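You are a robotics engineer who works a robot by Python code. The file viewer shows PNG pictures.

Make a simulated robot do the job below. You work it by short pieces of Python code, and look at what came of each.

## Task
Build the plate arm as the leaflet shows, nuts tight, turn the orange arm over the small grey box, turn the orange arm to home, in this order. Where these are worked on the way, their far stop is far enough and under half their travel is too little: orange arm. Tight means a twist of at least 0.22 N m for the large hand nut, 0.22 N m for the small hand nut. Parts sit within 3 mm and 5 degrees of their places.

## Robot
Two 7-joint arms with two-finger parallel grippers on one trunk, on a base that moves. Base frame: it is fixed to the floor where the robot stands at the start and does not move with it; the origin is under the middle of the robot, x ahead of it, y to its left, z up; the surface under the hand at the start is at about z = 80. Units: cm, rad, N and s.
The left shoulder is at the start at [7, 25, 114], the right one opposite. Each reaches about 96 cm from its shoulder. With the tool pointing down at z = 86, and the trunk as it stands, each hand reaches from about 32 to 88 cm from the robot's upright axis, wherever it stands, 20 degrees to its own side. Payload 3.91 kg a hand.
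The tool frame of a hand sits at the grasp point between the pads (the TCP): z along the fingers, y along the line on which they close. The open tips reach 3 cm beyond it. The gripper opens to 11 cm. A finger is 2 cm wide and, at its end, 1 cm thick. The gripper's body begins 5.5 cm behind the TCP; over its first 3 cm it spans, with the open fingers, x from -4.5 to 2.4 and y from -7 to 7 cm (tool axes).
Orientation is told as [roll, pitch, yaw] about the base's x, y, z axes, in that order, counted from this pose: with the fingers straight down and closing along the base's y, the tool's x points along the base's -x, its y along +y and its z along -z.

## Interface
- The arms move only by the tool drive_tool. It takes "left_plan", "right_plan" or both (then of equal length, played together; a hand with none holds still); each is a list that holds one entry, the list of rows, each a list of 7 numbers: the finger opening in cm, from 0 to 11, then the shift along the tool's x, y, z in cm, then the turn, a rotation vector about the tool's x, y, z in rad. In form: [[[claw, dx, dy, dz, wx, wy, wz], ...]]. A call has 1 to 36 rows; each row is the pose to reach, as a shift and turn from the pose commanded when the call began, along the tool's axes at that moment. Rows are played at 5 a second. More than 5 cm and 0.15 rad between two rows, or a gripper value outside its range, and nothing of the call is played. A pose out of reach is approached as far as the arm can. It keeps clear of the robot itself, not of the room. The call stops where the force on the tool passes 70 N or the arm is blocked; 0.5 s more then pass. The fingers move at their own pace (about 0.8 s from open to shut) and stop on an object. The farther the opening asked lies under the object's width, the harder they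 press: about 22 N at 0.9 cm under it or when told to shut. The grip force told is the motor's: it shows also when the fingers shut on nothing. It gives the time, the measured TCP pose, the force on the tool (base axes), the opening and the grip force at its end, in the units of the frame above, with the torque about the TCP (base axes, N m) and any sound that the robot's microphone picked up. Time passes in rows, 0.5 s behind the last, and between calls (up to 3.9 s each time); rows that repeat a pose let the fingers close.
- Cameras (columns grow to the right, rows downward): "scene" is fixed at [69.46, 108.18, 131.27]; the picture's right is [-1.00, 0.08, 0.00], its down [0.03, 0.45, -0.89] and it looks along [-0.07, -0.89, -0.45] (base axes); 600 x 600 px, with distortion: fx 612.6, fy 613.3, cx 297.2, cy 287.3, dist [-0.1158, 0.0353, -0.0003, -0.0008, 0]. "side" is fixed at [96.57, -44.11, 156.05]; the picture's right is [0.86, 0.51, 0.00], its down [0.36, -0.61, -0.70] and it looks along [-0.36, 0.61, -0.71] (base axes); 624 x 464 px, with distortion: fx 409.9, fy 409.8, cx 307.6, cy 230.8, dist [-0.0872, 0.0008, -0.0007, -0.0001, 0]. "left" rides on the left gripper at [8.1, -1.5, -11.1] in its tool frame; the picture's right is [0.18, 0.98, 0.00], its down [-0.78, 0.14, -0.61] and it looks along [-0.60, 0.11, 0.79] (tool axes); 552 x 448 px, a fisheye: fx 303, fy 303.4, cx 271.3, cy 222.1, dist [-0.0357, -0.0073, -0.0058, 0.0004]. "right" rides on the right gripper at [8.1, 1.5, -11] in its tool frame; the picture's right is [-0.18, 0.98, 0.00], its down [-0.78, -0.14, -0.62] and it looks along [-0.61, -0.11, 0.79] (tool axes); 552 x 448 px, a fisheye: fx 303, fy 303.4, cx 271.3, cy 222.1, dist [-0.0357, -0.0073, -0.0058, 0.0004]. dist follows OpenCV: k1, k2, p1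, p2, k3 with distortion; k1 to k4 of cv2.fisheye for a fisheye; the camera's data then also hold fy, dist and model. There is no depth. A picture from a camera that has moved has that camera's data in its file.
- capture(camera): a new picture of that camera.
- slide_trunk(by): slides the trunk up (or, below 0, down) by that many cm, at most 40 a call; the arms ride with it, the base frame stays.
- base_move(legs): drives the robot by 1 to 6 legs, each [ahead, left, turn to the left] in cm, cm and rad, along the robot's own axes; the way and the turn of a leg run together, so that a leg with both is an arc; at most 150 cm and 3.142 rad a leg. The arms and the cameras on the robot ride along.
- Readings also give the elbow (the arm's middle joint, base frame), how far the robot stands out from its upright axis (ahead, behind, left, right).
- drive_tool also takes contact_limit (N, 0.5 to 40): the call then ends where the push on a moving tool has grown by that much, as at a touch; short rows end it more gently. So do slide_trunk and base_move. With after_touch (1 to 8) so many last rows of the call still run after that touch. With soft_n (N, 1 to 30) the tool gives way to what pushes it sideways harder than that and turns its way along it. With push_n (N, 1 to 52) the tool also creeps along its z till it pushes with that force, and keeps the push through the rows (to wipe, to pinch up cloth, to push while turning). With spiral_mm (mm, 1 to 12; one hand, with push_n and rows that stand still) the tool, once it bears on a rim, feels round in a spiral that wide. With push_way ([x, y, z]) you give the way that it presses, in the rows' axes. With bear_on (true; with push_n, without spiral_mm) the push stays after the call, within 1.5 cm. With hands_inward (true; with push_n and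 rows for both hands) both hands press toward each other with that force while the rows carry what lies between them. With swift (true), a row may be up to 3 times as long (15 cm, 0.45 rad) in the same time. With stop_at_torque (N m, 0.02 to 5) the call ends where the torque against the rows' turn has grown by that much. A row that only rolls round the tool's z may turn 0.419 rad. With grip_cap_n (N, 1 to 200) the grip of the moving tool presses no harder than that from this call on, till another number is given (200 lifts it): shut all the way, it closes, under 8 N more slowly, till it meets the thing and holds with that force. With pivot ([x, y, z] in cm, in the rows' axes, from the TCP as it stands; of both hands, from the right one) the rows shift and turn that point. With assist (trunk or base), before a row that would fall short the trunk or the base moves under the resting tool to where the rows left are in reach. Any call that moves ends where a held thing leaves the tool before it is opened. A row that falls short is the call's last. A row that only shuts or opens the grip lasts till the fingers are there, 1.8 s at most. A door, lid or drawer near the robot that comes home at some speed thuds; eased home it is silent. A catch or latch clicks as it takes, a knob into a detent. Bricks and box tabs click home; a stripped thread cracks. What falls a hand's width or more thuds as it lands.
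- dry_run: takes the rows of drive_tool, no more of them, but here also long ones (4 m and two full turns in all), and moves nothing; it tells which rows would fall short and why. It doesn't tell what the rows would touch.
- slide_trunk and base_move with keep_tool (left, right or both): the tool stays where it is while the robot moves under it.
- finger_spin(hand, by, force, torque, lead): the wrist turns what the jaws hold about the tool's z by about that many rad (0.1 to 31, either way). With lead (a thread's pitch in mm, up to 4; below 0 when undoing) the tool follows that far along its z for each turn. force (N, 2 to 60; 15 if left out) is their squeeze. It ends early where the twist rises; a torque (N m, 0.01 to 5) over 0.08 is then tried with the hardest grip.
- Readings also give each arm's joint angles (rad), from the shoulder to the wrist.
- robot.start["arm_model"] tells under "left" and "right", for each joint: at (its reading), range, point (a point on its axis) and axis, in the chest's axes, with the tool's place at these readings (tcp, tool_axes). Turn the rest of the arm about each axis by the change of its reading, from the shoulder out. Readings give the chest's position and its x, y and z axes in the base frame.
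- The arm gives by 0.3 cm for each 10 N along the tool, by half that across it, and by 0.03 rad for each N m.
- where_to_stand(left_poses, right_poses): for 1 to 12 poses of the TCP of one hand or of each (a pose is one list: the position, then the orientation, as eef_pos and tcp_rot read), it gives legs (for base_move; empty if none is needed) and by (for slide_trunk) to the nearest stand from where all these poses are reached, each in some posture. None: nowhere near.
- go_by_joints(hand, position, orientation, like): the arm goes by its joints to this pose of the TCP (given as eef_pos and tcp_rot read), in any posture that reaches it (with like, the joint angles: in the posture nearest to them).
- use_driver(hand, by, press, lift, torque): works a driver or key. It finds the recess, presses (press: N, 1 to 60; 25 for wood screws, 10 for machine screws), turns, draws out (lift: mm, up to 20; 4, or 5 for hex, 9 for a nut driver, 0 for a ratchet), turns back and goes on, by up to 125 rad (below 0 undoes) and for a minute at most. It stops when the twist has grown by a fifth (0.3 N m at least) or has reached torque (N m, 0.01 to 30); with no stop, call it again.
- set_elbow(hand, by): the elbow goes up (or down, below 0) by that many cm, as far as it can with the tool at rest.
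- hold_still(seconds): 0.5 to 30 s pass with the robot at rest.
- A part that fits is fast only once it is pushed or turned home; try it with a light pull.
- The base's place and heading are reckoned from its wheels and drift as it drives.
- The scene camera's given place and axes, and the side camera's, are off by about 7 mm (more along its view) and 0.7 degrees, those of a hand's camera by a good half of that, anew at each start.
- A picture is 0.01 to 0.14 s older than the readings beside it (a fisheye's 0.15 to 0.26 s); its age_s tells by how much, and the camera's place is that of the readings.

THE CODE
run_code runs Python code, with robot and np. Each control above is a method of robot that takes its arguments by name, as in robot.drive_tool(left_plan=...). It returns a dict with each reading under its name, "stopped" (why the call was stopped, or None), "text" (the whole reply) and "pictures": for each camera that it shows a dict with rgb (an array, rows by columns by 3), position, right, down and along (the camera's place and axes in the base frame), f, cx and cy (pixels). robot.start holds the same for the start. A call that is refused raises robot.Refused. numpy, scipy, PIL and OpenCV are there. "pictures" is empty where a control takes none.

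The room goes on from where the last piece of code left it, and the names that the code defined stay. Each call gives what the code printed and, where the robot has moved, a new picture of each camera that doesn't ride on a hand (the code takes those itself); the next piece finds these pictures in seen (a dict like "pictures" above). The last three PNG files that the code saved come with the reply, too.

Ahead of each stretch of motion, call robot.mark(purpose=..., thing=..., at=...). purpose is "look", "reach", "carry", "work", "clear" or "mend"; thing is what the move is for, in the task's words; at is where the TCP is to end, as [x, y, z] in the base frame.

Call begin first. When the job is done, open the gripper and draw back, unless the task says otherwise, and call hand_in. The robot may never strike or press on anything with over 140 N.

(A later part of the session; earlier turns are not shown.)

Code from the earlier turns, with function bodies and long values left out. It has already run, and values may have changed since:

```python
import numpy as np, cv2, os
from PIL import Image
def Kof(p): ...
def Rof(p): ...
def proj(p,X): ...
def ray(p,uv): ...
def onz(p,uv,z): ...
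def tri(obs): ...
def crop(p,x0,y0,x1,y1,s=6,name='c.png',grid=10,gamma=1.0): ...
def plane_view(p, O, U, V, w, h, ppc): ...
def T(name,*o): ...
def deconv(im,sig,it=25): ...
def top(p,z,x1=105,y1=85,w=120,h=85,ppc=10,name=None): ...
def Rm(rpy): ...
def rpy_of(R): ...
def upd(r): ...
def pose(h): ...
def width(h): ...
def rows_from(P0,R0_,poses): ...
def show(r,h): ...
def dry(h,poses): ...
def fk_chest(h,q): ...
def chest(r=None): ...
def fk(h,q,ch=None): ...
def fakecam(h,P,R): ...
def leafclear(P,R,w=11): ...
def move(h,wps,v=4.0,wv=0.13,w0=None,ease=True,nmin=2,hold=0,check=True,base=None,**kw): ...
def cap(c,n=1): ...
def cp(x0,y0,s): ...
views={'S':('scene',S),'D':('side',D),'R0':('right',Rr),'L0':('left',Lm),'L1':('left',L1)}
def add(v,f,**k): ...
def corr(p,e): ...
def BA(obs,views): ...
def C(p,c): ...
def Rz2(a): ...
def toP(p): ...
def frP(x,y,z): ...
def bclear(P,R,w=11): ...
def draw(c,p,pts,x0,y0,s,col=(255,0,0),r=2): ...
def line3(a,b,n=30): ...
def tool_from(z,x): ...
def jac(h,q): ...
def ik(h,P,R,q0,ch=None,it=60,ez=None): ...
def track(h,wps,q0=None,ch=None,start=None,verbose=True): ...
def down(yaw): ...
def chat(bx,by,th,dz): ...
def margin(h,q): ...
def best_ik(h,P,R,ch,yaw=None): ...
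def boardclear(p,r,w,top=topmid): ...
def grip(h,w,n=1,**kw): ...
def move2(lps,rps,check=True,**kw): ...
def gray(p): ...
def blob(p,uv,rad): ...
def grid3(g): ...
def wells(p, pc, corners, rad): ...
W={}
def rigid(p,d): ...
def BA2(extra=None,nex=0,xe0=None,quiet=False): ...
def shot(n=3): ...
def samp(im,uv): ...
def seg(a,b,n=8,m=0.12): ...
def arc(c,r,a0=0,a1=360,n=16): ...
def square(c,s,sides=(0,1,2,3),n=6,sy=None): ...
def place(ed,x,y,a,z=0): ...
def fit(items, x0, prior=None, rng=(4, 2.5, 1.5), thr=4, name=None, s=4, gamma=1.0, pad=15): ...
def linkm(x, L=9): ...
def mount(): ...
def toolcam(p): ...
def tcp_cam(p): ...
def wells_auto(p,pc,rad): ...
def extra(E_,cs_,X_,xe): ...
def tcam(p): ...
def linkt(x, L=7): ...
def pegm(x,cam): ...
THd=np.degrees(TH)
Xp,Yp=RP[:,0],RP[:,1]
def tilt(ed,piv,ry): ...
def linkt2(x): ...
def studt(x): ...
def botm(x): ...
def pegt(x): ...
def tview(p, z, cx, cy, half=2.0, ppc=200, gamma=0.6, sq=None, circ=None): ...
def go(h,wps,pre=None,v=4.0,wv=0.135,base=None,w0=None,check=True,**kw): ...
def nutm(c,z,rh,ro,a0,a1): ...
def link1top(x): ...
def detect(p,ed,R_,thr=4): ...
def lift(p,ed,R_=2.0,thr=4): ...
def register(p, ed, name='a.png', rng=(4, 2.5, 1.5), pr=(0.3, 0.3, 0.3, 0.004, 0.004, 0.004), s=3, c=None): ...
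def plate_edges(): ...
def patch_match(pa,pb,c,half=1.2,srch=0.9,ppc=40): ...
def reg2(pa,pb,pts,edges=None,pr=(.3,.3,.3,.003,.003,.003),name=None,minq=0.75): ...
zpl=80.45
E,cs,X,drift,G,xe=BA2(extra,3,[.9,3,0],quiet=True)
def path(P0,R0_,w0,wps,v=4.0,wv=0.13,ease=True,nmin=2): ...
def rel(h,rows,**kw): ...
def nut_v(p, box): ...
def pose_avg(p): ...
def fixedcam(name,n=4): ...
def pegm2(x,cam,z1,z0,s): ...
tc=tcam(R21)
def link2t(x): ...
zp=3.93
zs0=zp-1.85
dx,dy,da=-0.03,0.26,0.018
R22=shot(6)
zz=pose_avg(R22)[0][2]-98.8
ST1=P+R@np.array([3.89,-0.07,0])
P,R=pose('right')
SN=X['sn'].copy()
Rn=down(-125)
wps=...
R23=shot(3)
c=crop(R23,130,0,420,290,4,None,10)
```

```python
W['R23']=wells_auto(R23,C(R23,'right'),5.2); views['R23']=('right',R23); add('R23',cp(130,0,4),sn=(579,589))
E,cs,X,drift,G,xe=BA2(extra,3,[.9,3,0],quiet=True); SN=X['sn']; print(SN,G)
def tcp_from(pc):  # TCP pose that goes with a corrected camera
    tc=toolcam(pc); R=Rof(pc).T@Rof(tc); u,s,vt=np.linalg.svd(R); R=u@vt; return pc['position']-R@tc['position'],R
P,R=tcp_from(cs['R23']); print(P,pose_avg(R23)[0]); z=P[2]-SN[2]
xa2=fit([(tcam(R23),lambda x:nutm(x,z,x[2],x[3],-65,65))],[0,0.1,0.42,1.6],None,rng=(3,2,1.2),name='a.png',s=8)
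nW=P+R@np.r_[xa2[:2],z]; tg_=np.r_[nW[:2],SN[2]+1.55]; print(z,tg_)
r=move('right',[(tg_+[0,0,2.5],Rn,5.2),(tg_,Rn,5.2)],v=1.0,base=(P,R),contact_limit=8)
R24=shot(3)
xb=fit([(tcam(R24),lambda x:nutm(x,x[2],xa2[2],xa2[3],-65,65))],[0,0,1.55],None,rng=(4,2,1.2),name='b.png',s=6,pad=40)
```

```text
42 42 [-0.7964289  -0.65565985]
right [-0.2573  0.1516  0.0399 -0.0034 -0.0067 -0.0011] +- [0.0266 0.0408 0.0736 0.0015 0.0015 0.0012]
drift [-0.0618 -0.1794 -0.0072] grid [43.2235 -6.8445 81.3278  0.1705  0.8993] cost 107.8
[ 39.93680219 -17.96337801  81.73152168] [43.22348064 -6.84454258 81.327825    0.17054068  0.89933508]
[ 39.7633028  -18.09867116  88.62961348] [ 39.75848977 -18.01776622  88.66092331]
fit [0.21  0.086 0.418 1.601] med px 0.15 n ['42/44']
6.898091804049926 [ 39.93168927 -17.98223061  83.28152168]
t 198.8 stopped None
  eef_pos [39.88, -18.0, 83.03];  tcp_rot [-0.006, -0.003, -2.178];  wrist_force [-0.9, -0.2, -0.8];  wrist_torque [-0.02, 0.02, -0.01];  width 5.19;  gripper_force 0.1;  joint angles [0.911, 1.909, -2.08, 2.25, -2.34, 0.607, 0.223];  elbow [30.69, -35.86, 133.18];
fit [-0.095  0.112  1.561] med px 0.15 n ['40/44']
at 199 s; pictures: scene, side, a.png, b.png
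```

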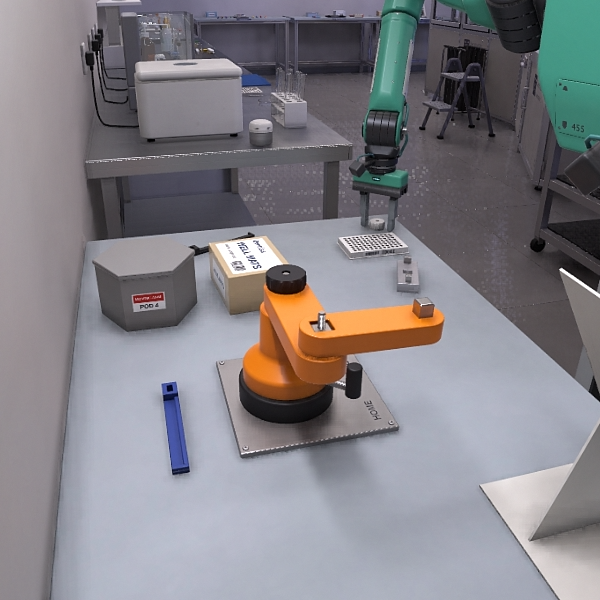

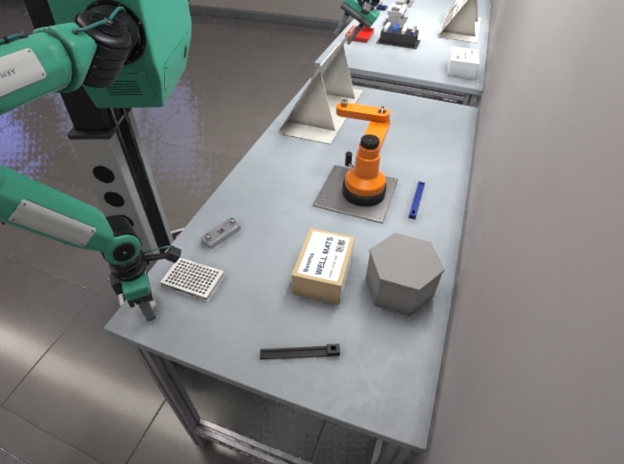

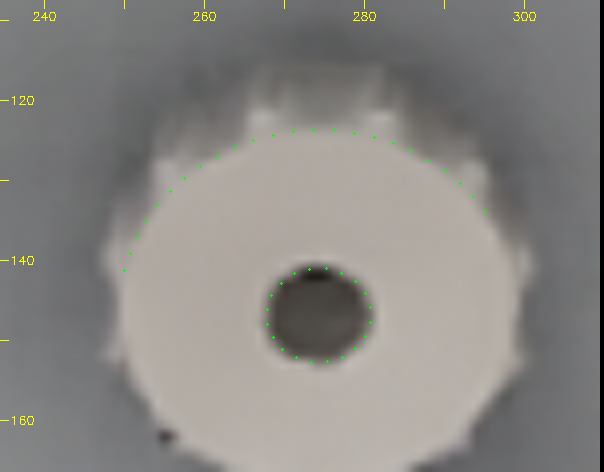

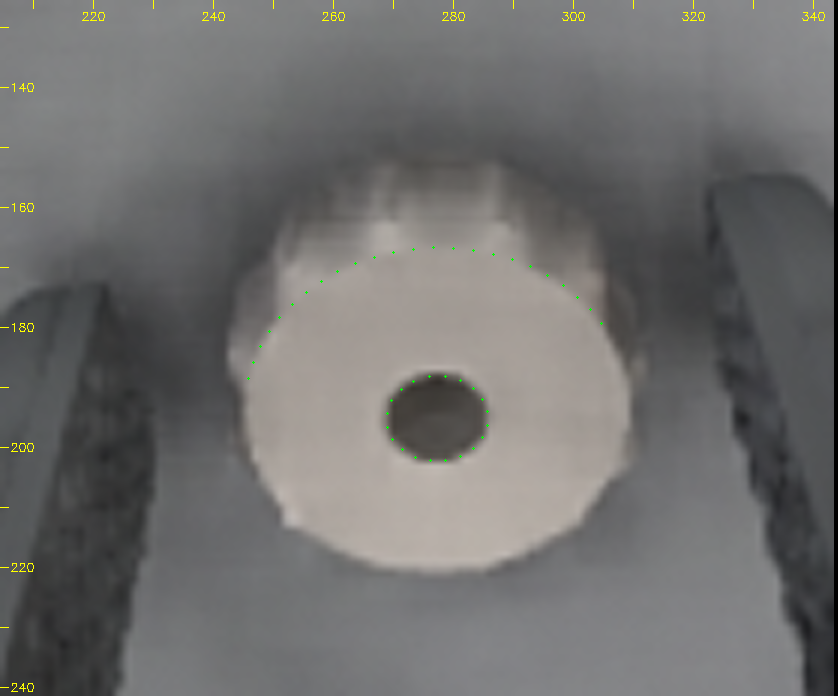

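```python
r=rel('right',[[4.3,-0.06,0.09,0,0,0,0],[0,-0.06,0.09,0,0,0,0]])
R25=shot(3)
xn2=fit([(tcam(R25),lambda x:nutm(x,x[2],xa2[2],xa2[3],-65,65))],[0,0,1.5],None,rng=(3,2,1.2),name='b.png',s=6,pad=40)
if 3.0<width('right')<3.7:
    P,R=pose('right'); Rt=down(THd-90)
    stop=np.r_[ST1[:2],105.8]-3.0*Yp
    robot.mark(purpose='carry',thing='small hand nut, onto the stud of the long link',at=[round(ST1[0],1),round(ST1[1],1),103.3])
    r=go('right',[(P+[0.6,0,4],R,0),((48.5,-10,94),down(-116),0),((57,14,103),down(-100),0),((62,40,106.5),down(-85),0),(stop,Rt,0)],v=4.2)
    R26=shot(4); crop(R26,130,0,420,290,4,'a.png',10)
```

```text
t 199.8 stopped None
  eef_pos [39.75, -18.04, 83.18];  tcp_rot [0.0, 0.0, -2.179];  wrist_force [0.0, -0.1, -0.2];  wrist_torque [-0.02, -0.01, 0.0];  width 3.25;  gripper_force 22.0;  joint angles [0.911, 1.915, -2.082, 2.251, -2.349, 0.604, 0.227];  elbow [30.66, -36.07, 133.43];
fit [-0.074 -0.003  1.49 ] med px 0.17 n ['39/44']
t 205.4 stopped None
  eef_pos [62.62, 52.44, 105.79];  tcp_rot [0.002, 0.002, -1.403];  wrist_force [0.3, -0.2, -1.0];  wrist_torque [-0.03, 0.02, -0.02];  width 3.25;  gripper_force 22.0;  joint angles [1.401, 0.206, -1.346, 1.272, -1.791, 1.696, -0.211];  elbow [58.63, 15.42, 120.77];
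at 205 s; pictures: scene, side, b.png, a.png
```

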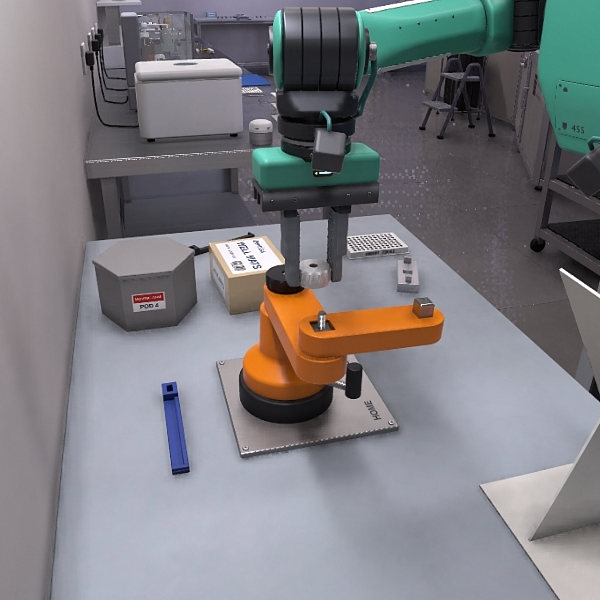

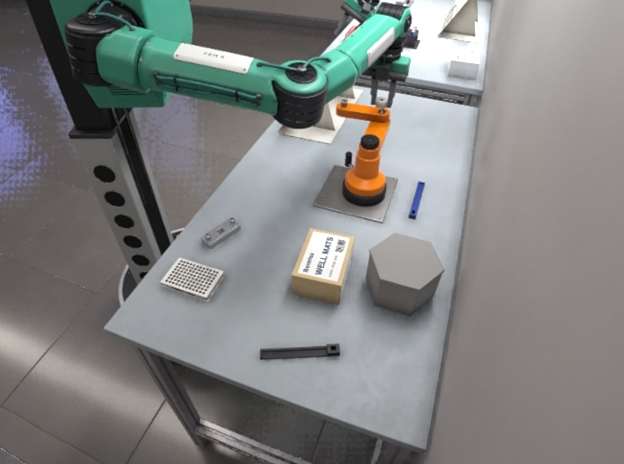

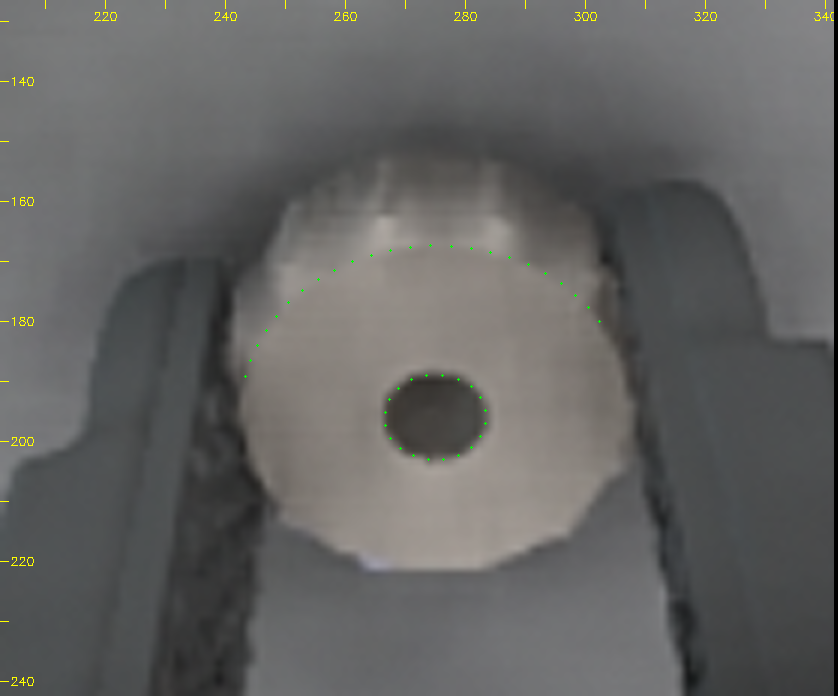

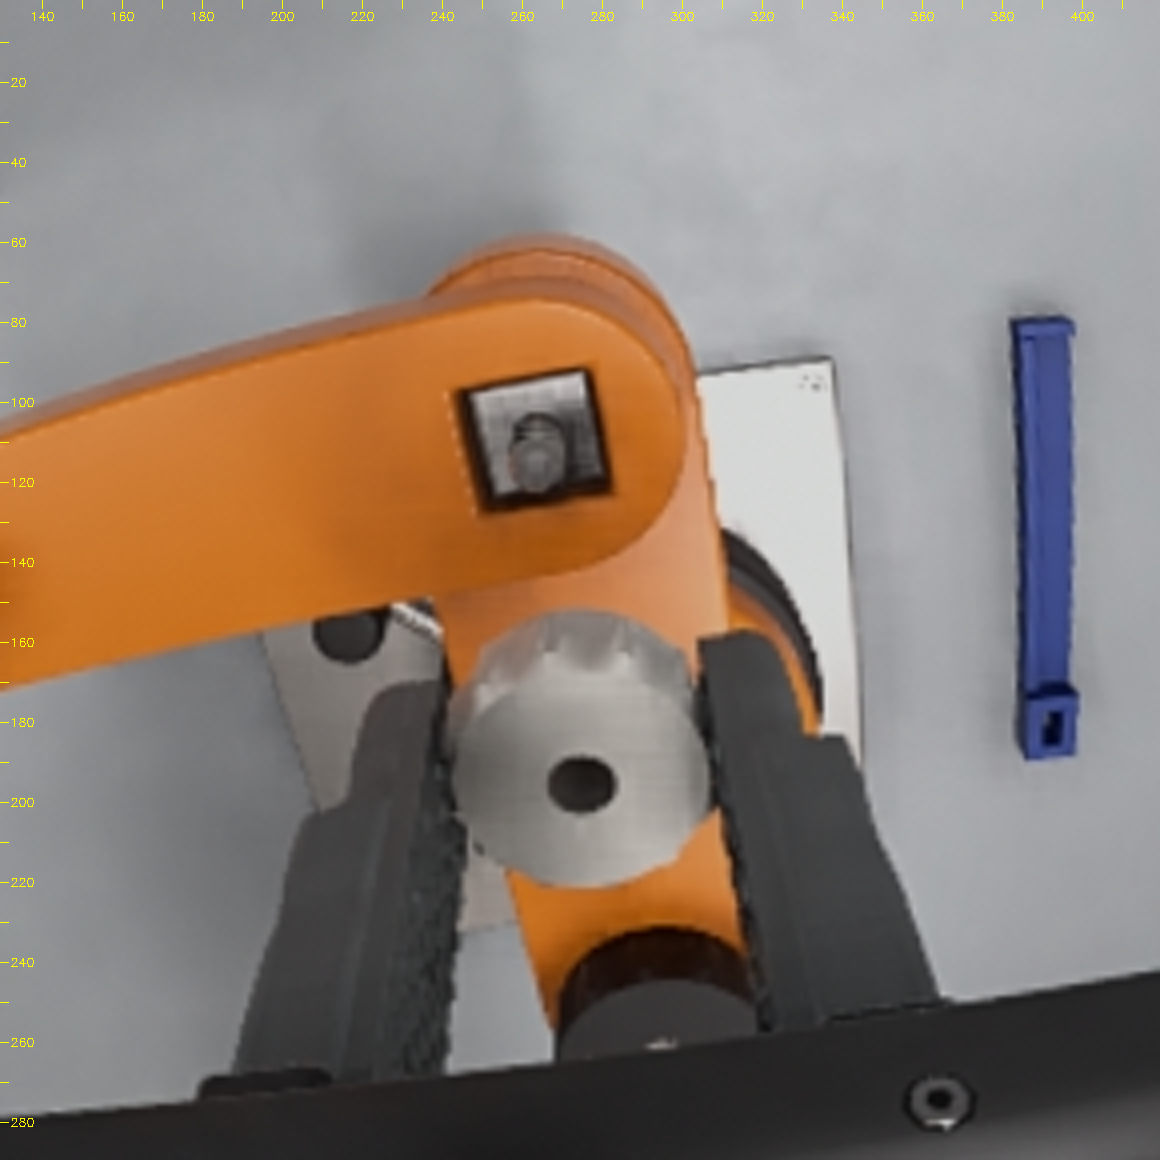

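```python
tc=tcam(R26); P,R=pose_avg(R26); print(P)
zz=P[2]-98.95; f=cp(130,0,4); s_=onz(tc,[f(535,437)],zz)[0]
def l2top(x): return place(square((0,0,0),2.129)+[seg((-2.27,-3,0.05),(-2.27,-8,0.05),12,0),seg((2.27,-3,2.25),(2.27,-8,2.25),12,0)],x[0],x[1],x[2],x[3])
xk=fit([(tc,l2top)],[s_[0],s_[1],0,zz],[1,1,.1,.12],rng=(3,2,1.2),name='a.png',s=6)
zs0=xk[3]-1.65
Image.fromarray(np.concatenate([tview(R26,xk[3]+0.2,xk[0],xk[1],1.5,sq=[2.0],circ=[0.8]),tview(R26,zs0,xk[0],xk[1],1.5,circ=[0.6,0.8])],1)).save('c.png')
xn3=fit([(tc,lambda x:[arc((x[0],x[1],1.49),0.418,0,360,20)])],[-0.07,0],None,rng=(2,1.2))
```

```text
[ 62.58259919  52.44066472 105.79929621]
fit [ 2.817e+00 -1.480e-01  1.000e-03  6.846e+00] med px 0.12 n ['44/48']
fit [-0.062 -0.006] med px 0.1 n ['20/20']
at 205 s; pictures: a.png, c.png
```

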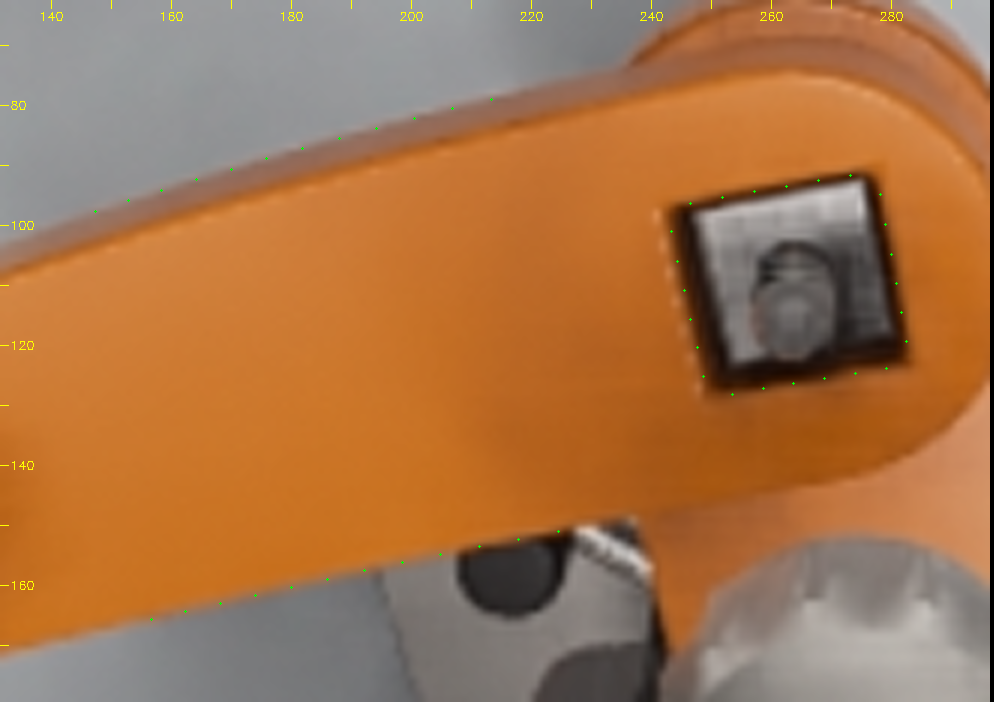

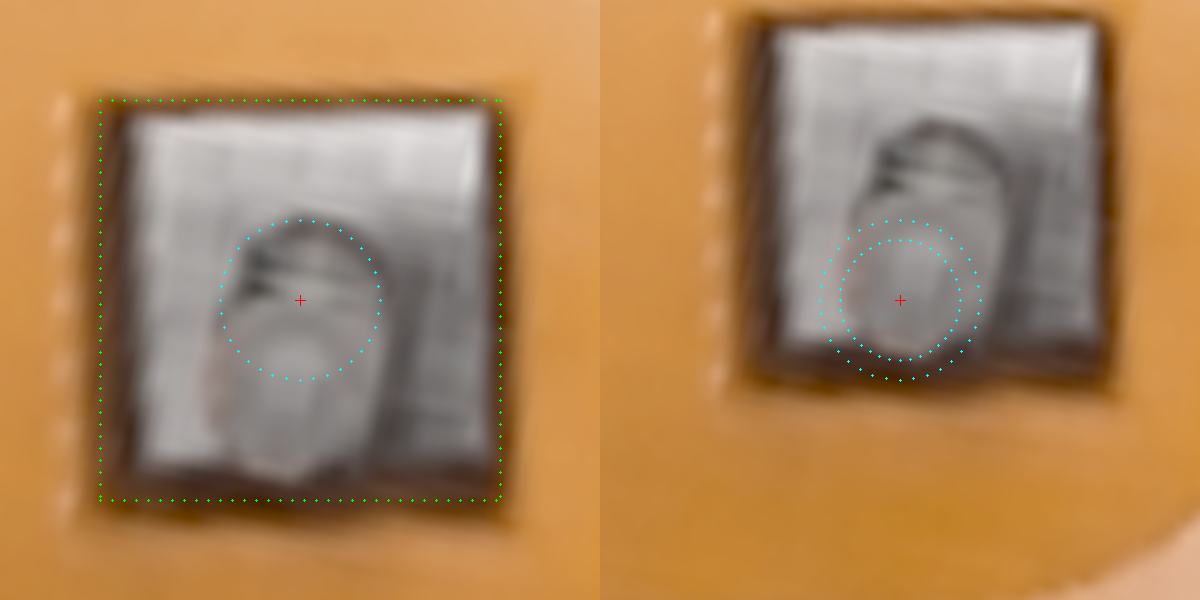

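```python
P,R=tcp_cam(R26); studW=P+R@np.array([2.86,-0.095,5.2]); Rt=down(np.degrees(rpy_of(R)[2])); nb=np.array([-0.065,-0.005,3.3])
tgt=studW+[0,0,0.4]-Rt@nb
x_=xk
ed_t=place([seg((-2.27,-3,0.05),(-2.27,-8,0.05),12,0),seg((2.27,-2,2.25),(2.27,-8,2.25),12,0),arc((0,0,0.05),2.27,10,100,14),arc((0,0,2.35),2.68,20,110,14),arc((0,0,4.9),2.68,-20,40,10)],x_[0],x_[1],x_[2],x_[3])
R26c=C(R26,'right'); ed26=lift(R26c,[(P+p@R.T,t@R.T) for p,t in ed_t])
c=crop(R26,130,0,420,200,4,None,10); draw(c,R26c,ed26[0][0],130,0,4,(0,255,0),1); Image.fromarray(c).save('c.png')
r=move('right',[(tgt+[0,0,0.9],Rt,0),(tgt,Rt,0)],v=1.0,base=(P,R),contact_limit=5)
R27=shot(4)
f=cp(130,0,4)
pts=[(onz(R26c,[f(813,381)],zpl)[0],1.3),(onz(R26c,[f(1042,330)],80.6)[0],1.2),(onz(R26c,[f(1050,728)],81.3)[0],1.2)]
Tm=reg2(R26,R27,pts,edges=ed26,pr=(.3,.3,.3,.004,.004,.01)); P,R=tcp_cam(R27); print(R.T@(Tm(studW)-P))
c=crop(R27,130,0,420,290,4,None,10); draw(c,C(R27,'right'),Tm(ed26[0][0]),130,0,4,(0,255,0),1); Image.fromarray(c).save('a.png')
crop(cap('scene',4),285,270,365,350,11,'b.png',10);
```

```text
t 207.6 stopped None
  eef_pos [62.13, 55.32, 104.32];  tcp_rot [0.001, 0.002, -1.404];  wrist_force [-0.7, 0.1, -0.1];  wrist_torque [-0.01, -0.02, 0.02];  width 3.25;  gripper_force 21.5;  joint angles [1.396, 0.131, -1.363, 1.173, -1.806, 1.667, -0.229];  elbow [57.43, 18.29, 120.38];
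   [70.  51.9 80.4] [0.21 0.07] 0.97
   [77.3 54.3 80.6] [0.18 0.09] 0.98
   [79.7 40.1 81.3] [0.23 0.07] 0.98
reg [ 0.1418  0.0638 -0.0857 -0.0004 -0.0031  0.0006] res [[-0.0, -0.1], [0.1, 0.1], [-0.1, -0.1]]
[ 0.09357771 -0.01736436  3.81838832]
at 208 s; pictures: scene, side, c.png, a.png, b.png
```

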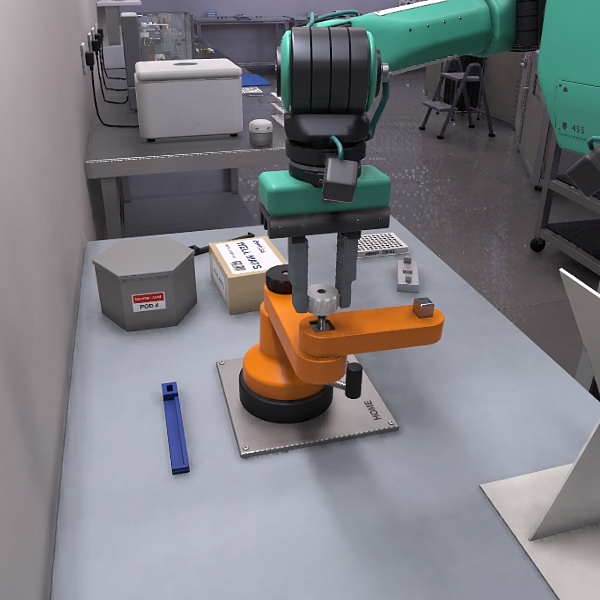

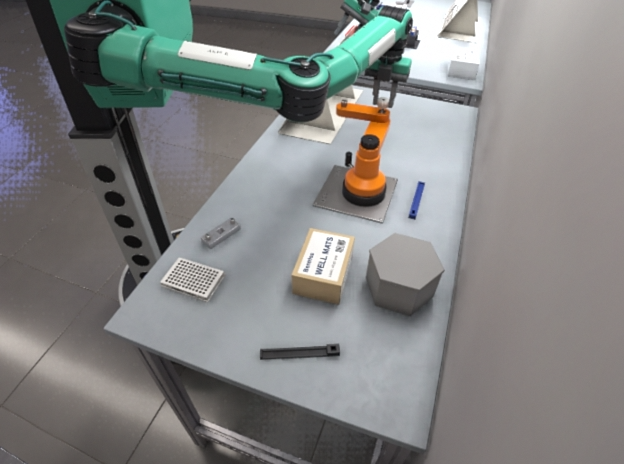

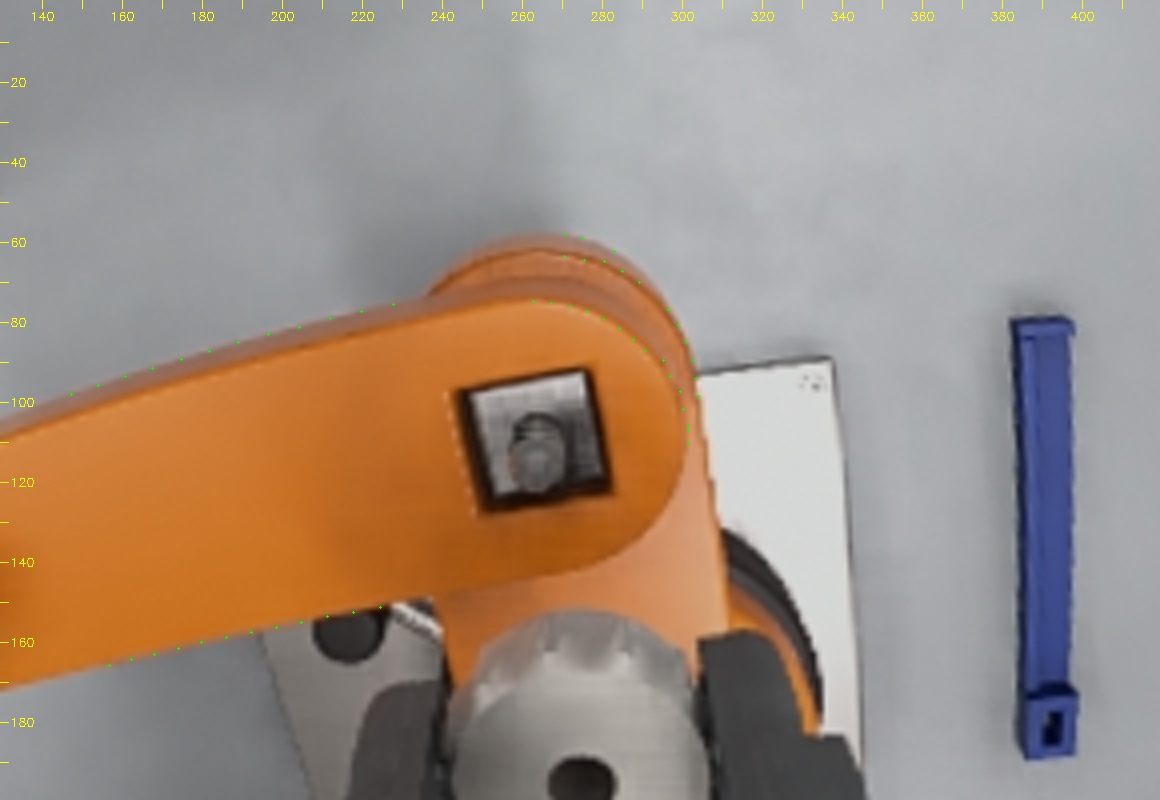

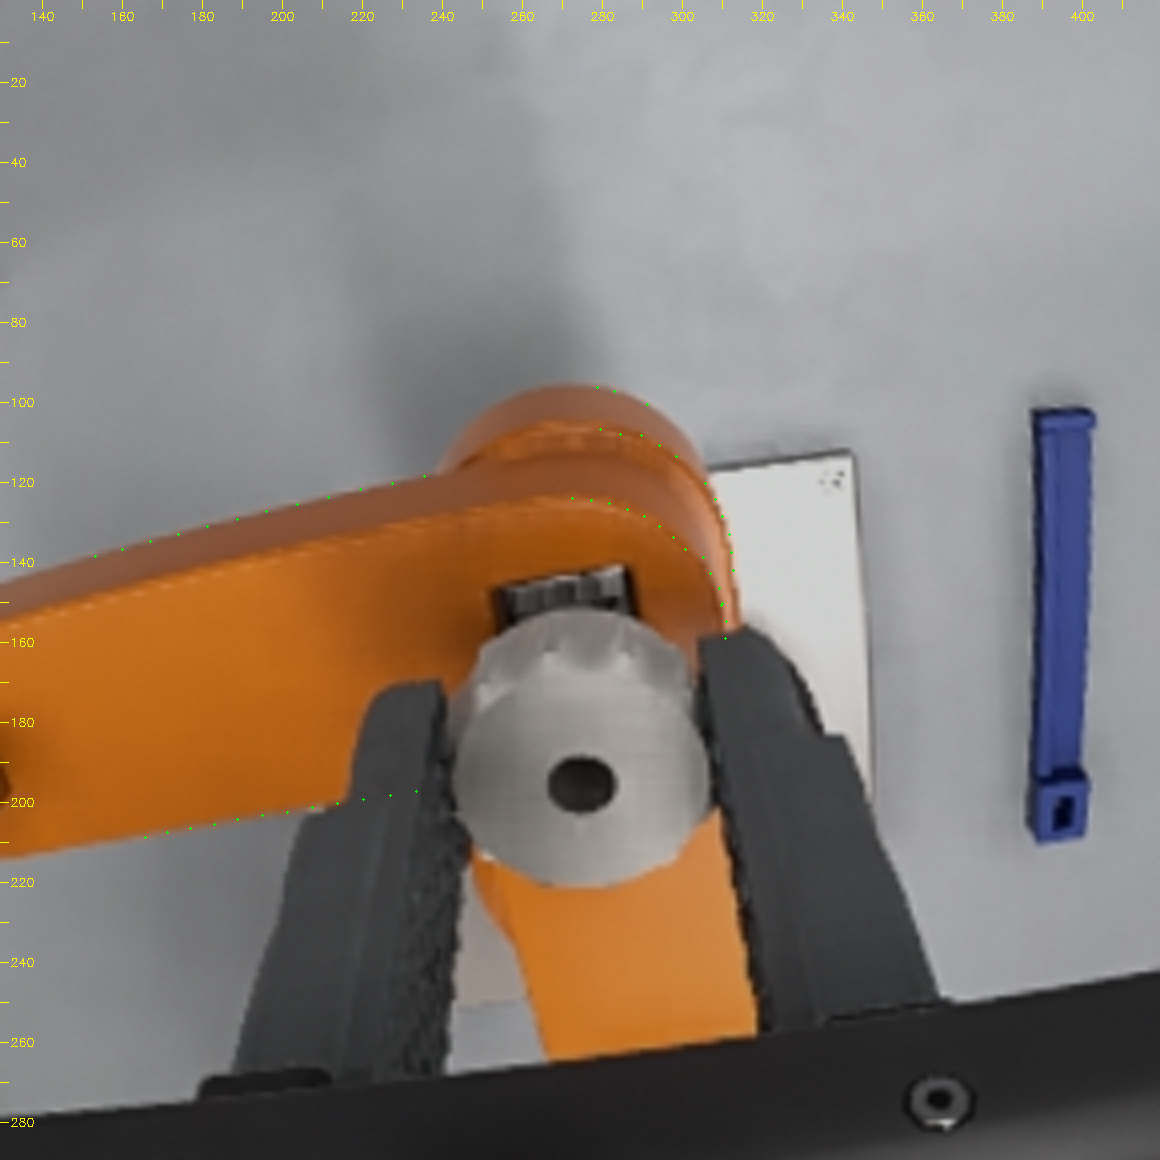

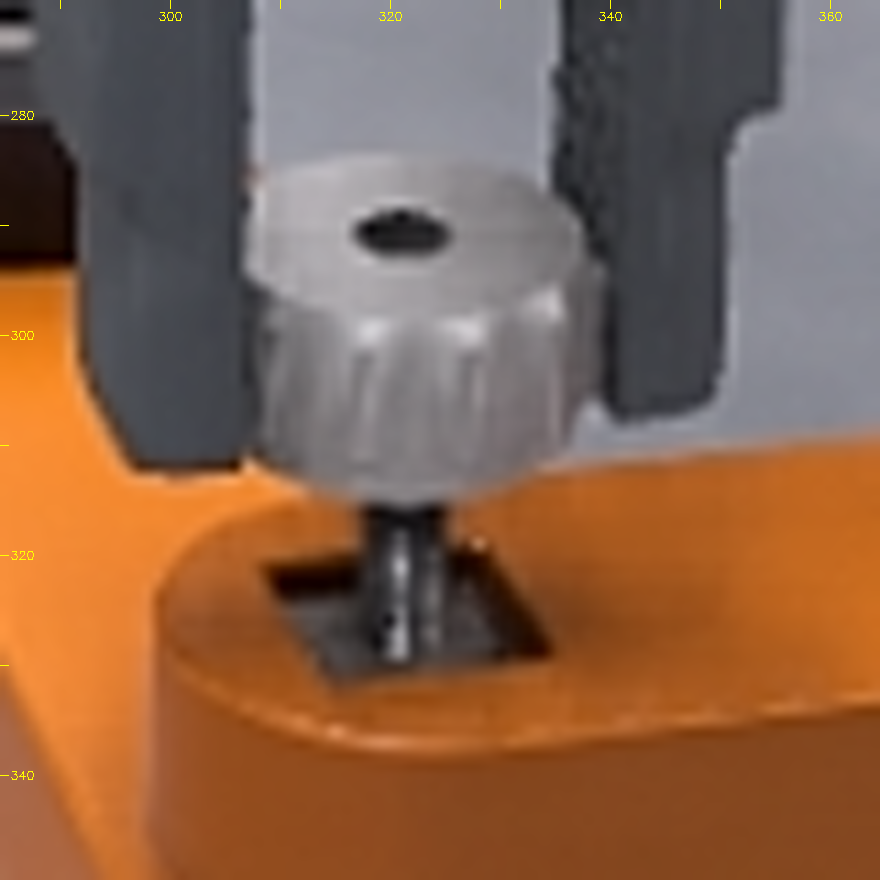

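```python
dx,dy=0.15,-0.025
r=rel('right',[[0,dx,dy,z,0,0,0] for z in (0.05,0.17,0.32,0.48,0.64,0.8,0.96,1.12,1.3,1.45)],contact_limit=4)
R28=shot(4)
Tm=reg2(R26,R28,pts,edges=ed26,pr=(.3,.3,.3,.004,.004,.01)); P,R=tcp_cam(R28); print(R.T@(Tm(studW)-P))
S7=cap('scene',4); crop(S7,285,270,365,350,11,'b.png',10);
```

```text
t 210.0 stopped None
  eef_pos [62.01, 55.57, 102.81];  tcp_rot [0.0, 0.0, -1.404];  wrist_force [1.7, 0.5, 0.6];  wrist_torque [-0.01, 0.03, 0.01];  width 3.25;  gripper_force 22.2;  joint angles [1.381, 0.124, -1.374, 1.162, -1.817, 1.648, -0.232];  elbow [57.1, 18.49, 119.66];
   [70.  51.9 80.4] [0.16 0.2 ] 0.96
   [77.3 54.3 80.6] [0.14 0.24] 0.98
   [79.7 40.1 81.3] [0.17 0.19] 0.98
reg [ 0.1179  0.1907 -0.029  -0.0005 -0.0012  0.0018] res [[-0.1, 0.0], [0.0, 0.2], [0.1, -0.1]]
[-1.34137768e-01  1.70303842e-03  2.36138962e+00]
at 210 s; pictures: scene, side, b.png
```

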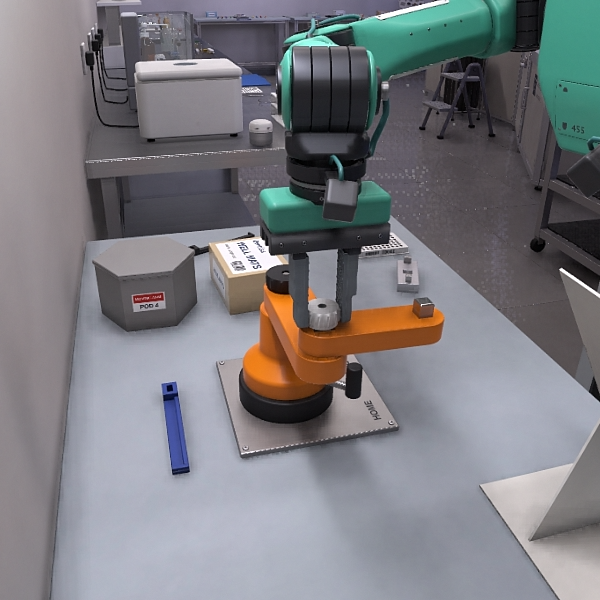

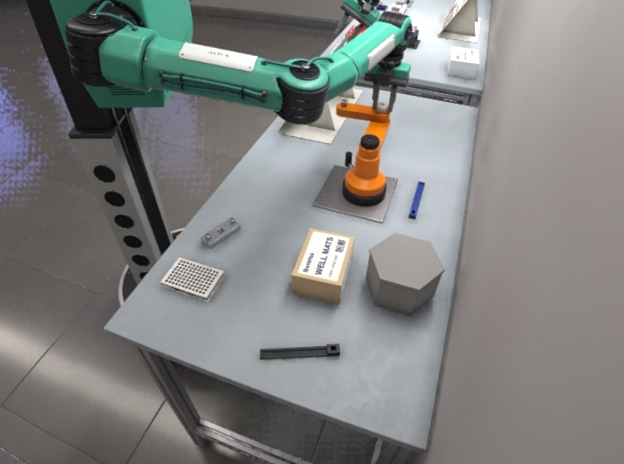

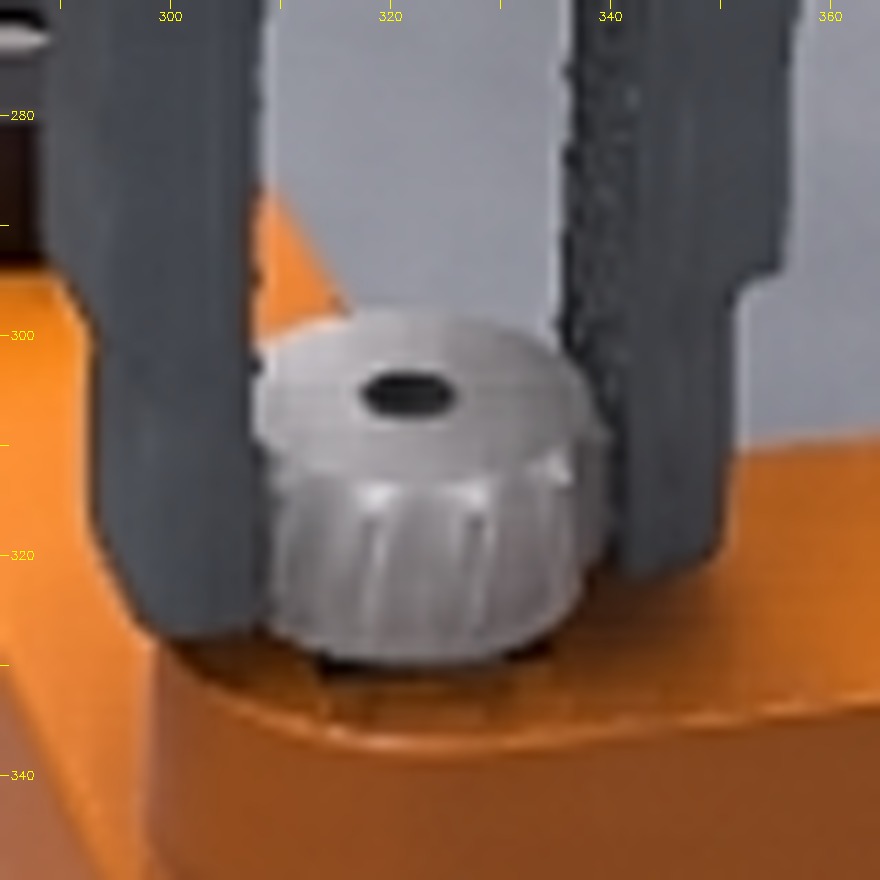

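```python
robot.mark(purpose='work',thing='small hand nut, screw it down',at=[round(ST1[0],1),round(ST1[1],1),102.3])
print(blob(S7,(321.6,305.4),3))
r=rel('right',[[0,0,0,0,0,0,a] for a in (0.1,0.35,0.7,1.05,1.4,1.75,2.1,2.45,2.7,2.8)],push_n=4,stop_at_torque=0.25)
S8=cap('scene',4); crop(S8,285,270,365,350,11,'b.png',10); print(blob(S8,(321.6,306.4),3))
```

```text
(np.float64(321.46082312359823), np.float64(305.40446580214456))
t 212.4 stopped None
  eef_pos [62.07, 55.55, 102.72];  tcp_rot [-0.001, 0.002, 2.078];  wrist_force [1.7, -2.4, 2.7];  wrist_torque [0.01, -0.04, 0.01];  width 3.25;  gripper_force 21.7;  joint angles [1.278, 0.091, -1.194, 1.161, -1.991, 1.756, 2.532];  elbow [56.01, 19.01, 116.12];
(np.float64(321.6451319517015), np.float64(305.8480069163442))
at 212 s; pictures: scene, side, b.png
```

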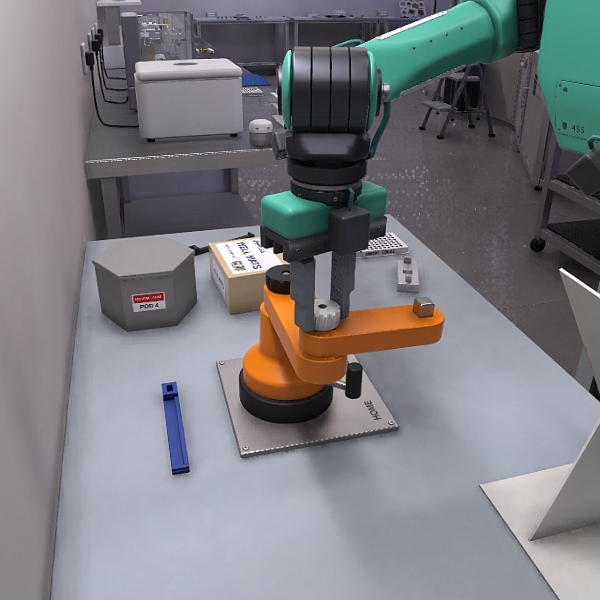

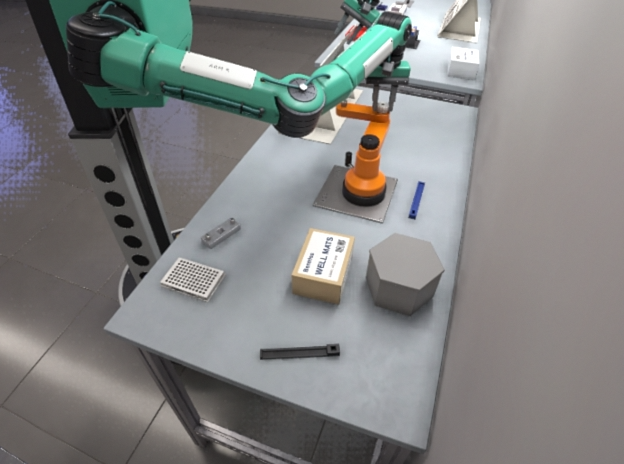

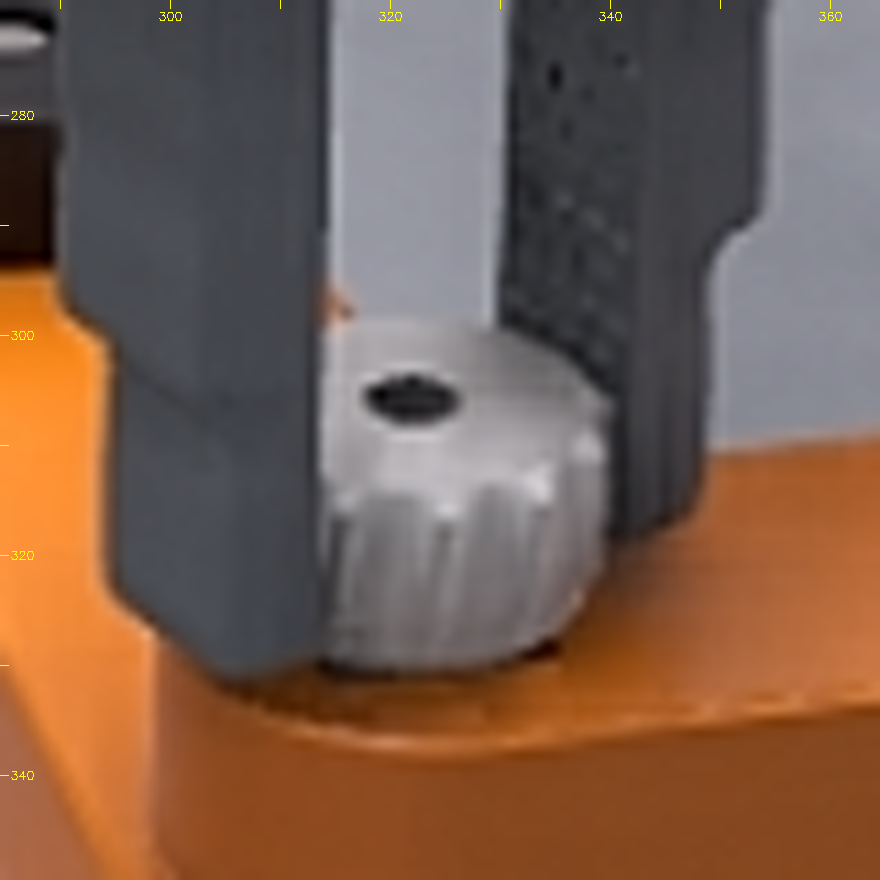

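```python
r=upd(robot.finger_spin(hand='right',by=31,force=15,torque=0.33,lead=1.25)); show(r,'right'); print(r['text'].split('\n')[-3:])
S8=cap('scene',4); crop(S8,260,250,460,410,5,'b.png',10); print(blob(S8,(321.6,310),3)); R29=shot(3); crop(R29,0,0,552,290,2,'a.png',20);
```

```text
t 279.2 stopped None
  eef_pos [62.22, 55.54, 102.41];  tcp_rot [-0.012, 0.003, 1.896];  wrist_force [-0.3, -0.1, -0.3];  wrist_torque [-0.02, -0.01, 0.0];  width 5.08;  gripper_force 0.1;  joint angles [1.417, 0.131, -1.452, 1.162, -1.765, 1.595, 2.761];  elbow [57.75, 18.26, 120.89];
['chest axes: [[0.8794, 0.476, -0.0047], [-0.476, 0.8794, -0.0013], [0.0035, 0.0033, 1.0]]', 'fingers rolled: 19.024', 'strokes: 7']
(np.float64(319.9011350827795), np.float64(309.61386463581937))
at 279 s; pictures: scene, side, b.png, a.png
```

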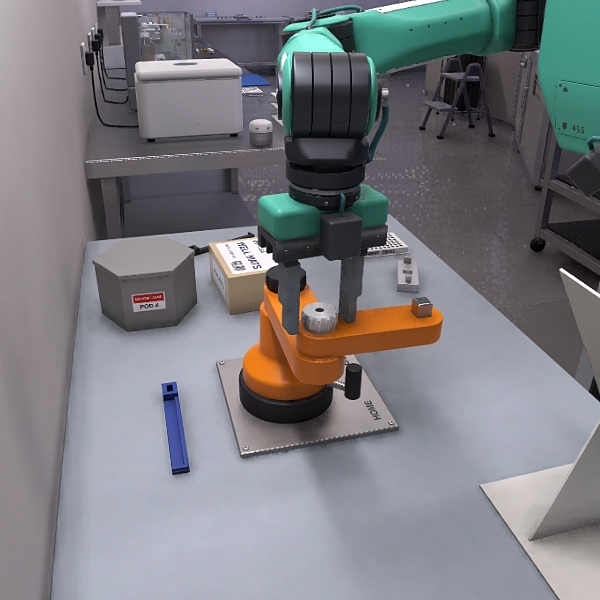

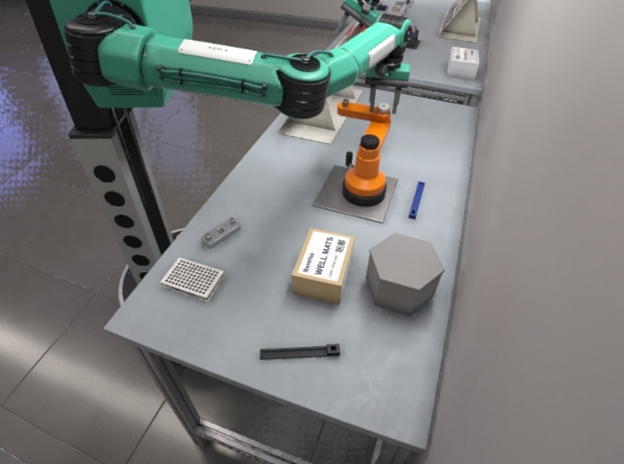

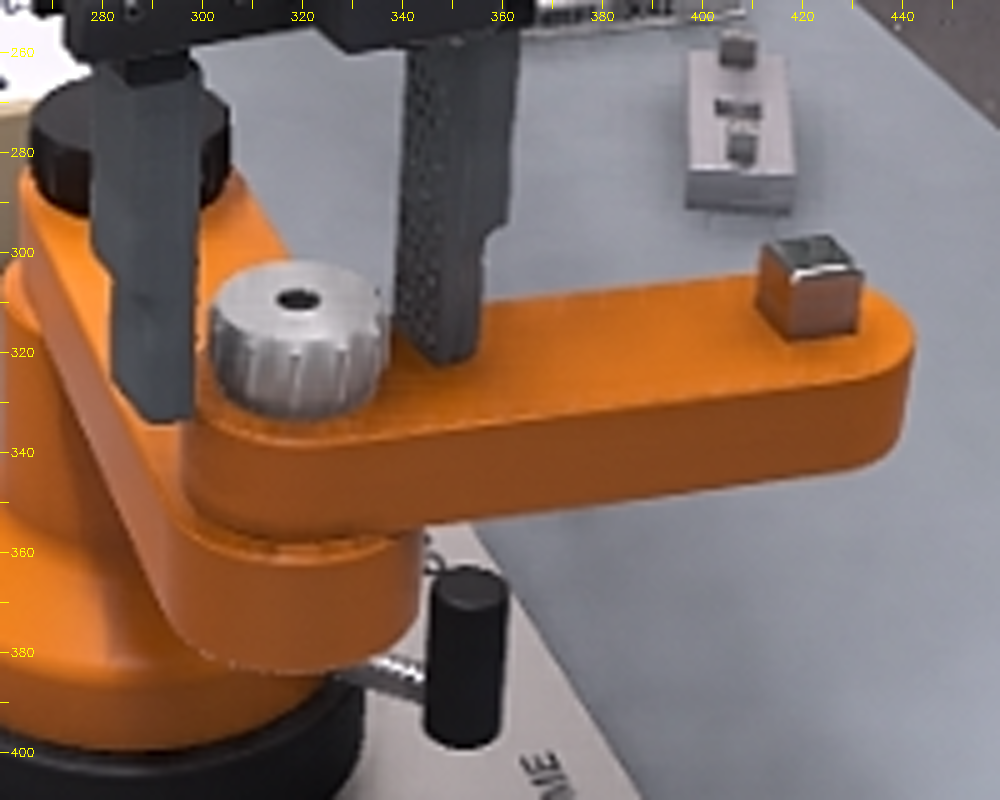

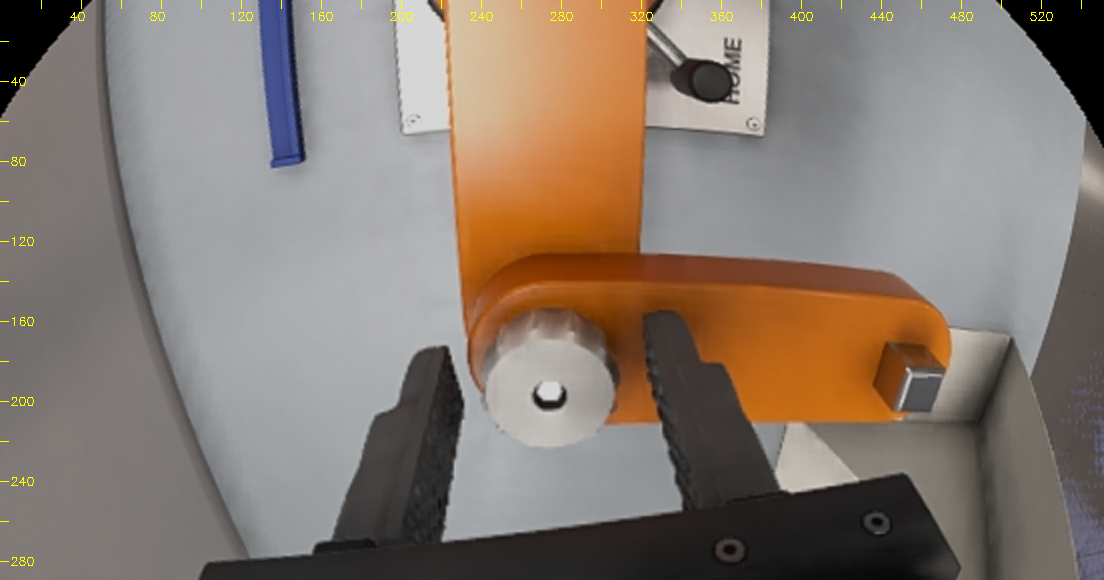

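```python
r=upd(robot.finger_spin(hand='right',by=15,force=15,torque=0.33,lead=1.25)); show(r,'right'); print(r['text'].split('\n')[-3:])
S8=cap('scene',4); crop(S8,260,250,460,410,5,'b.png',10); R29=shot(3); crop(R29,0,0,552,290,2,'a.png',20);
```

```text
t 318.1 stopped the twist at the wrist rose to the torque asked for
  eef_pos [62.43, 55.69, 102.26];  tcp_rot [-0.001, -0.01, -1.657];  wrist_force [-0.5, -0.5, -0.6];  wrist_torque [0.0, 0.0, 0.0];  width 5.05;  gripper_force 0.0;  joint angles [1.48, 0.126, -1.562, 1.138, -1.653, 1.536, 0.024];  elbow [57.75, 18.47, 123.1];
['fingers rolled: 4.136', 'strokes: 5', 'stopped: the twist at the wrist rose to the torque asked for']
at 318 s; pictures: scene, side, b.png, a.png
```

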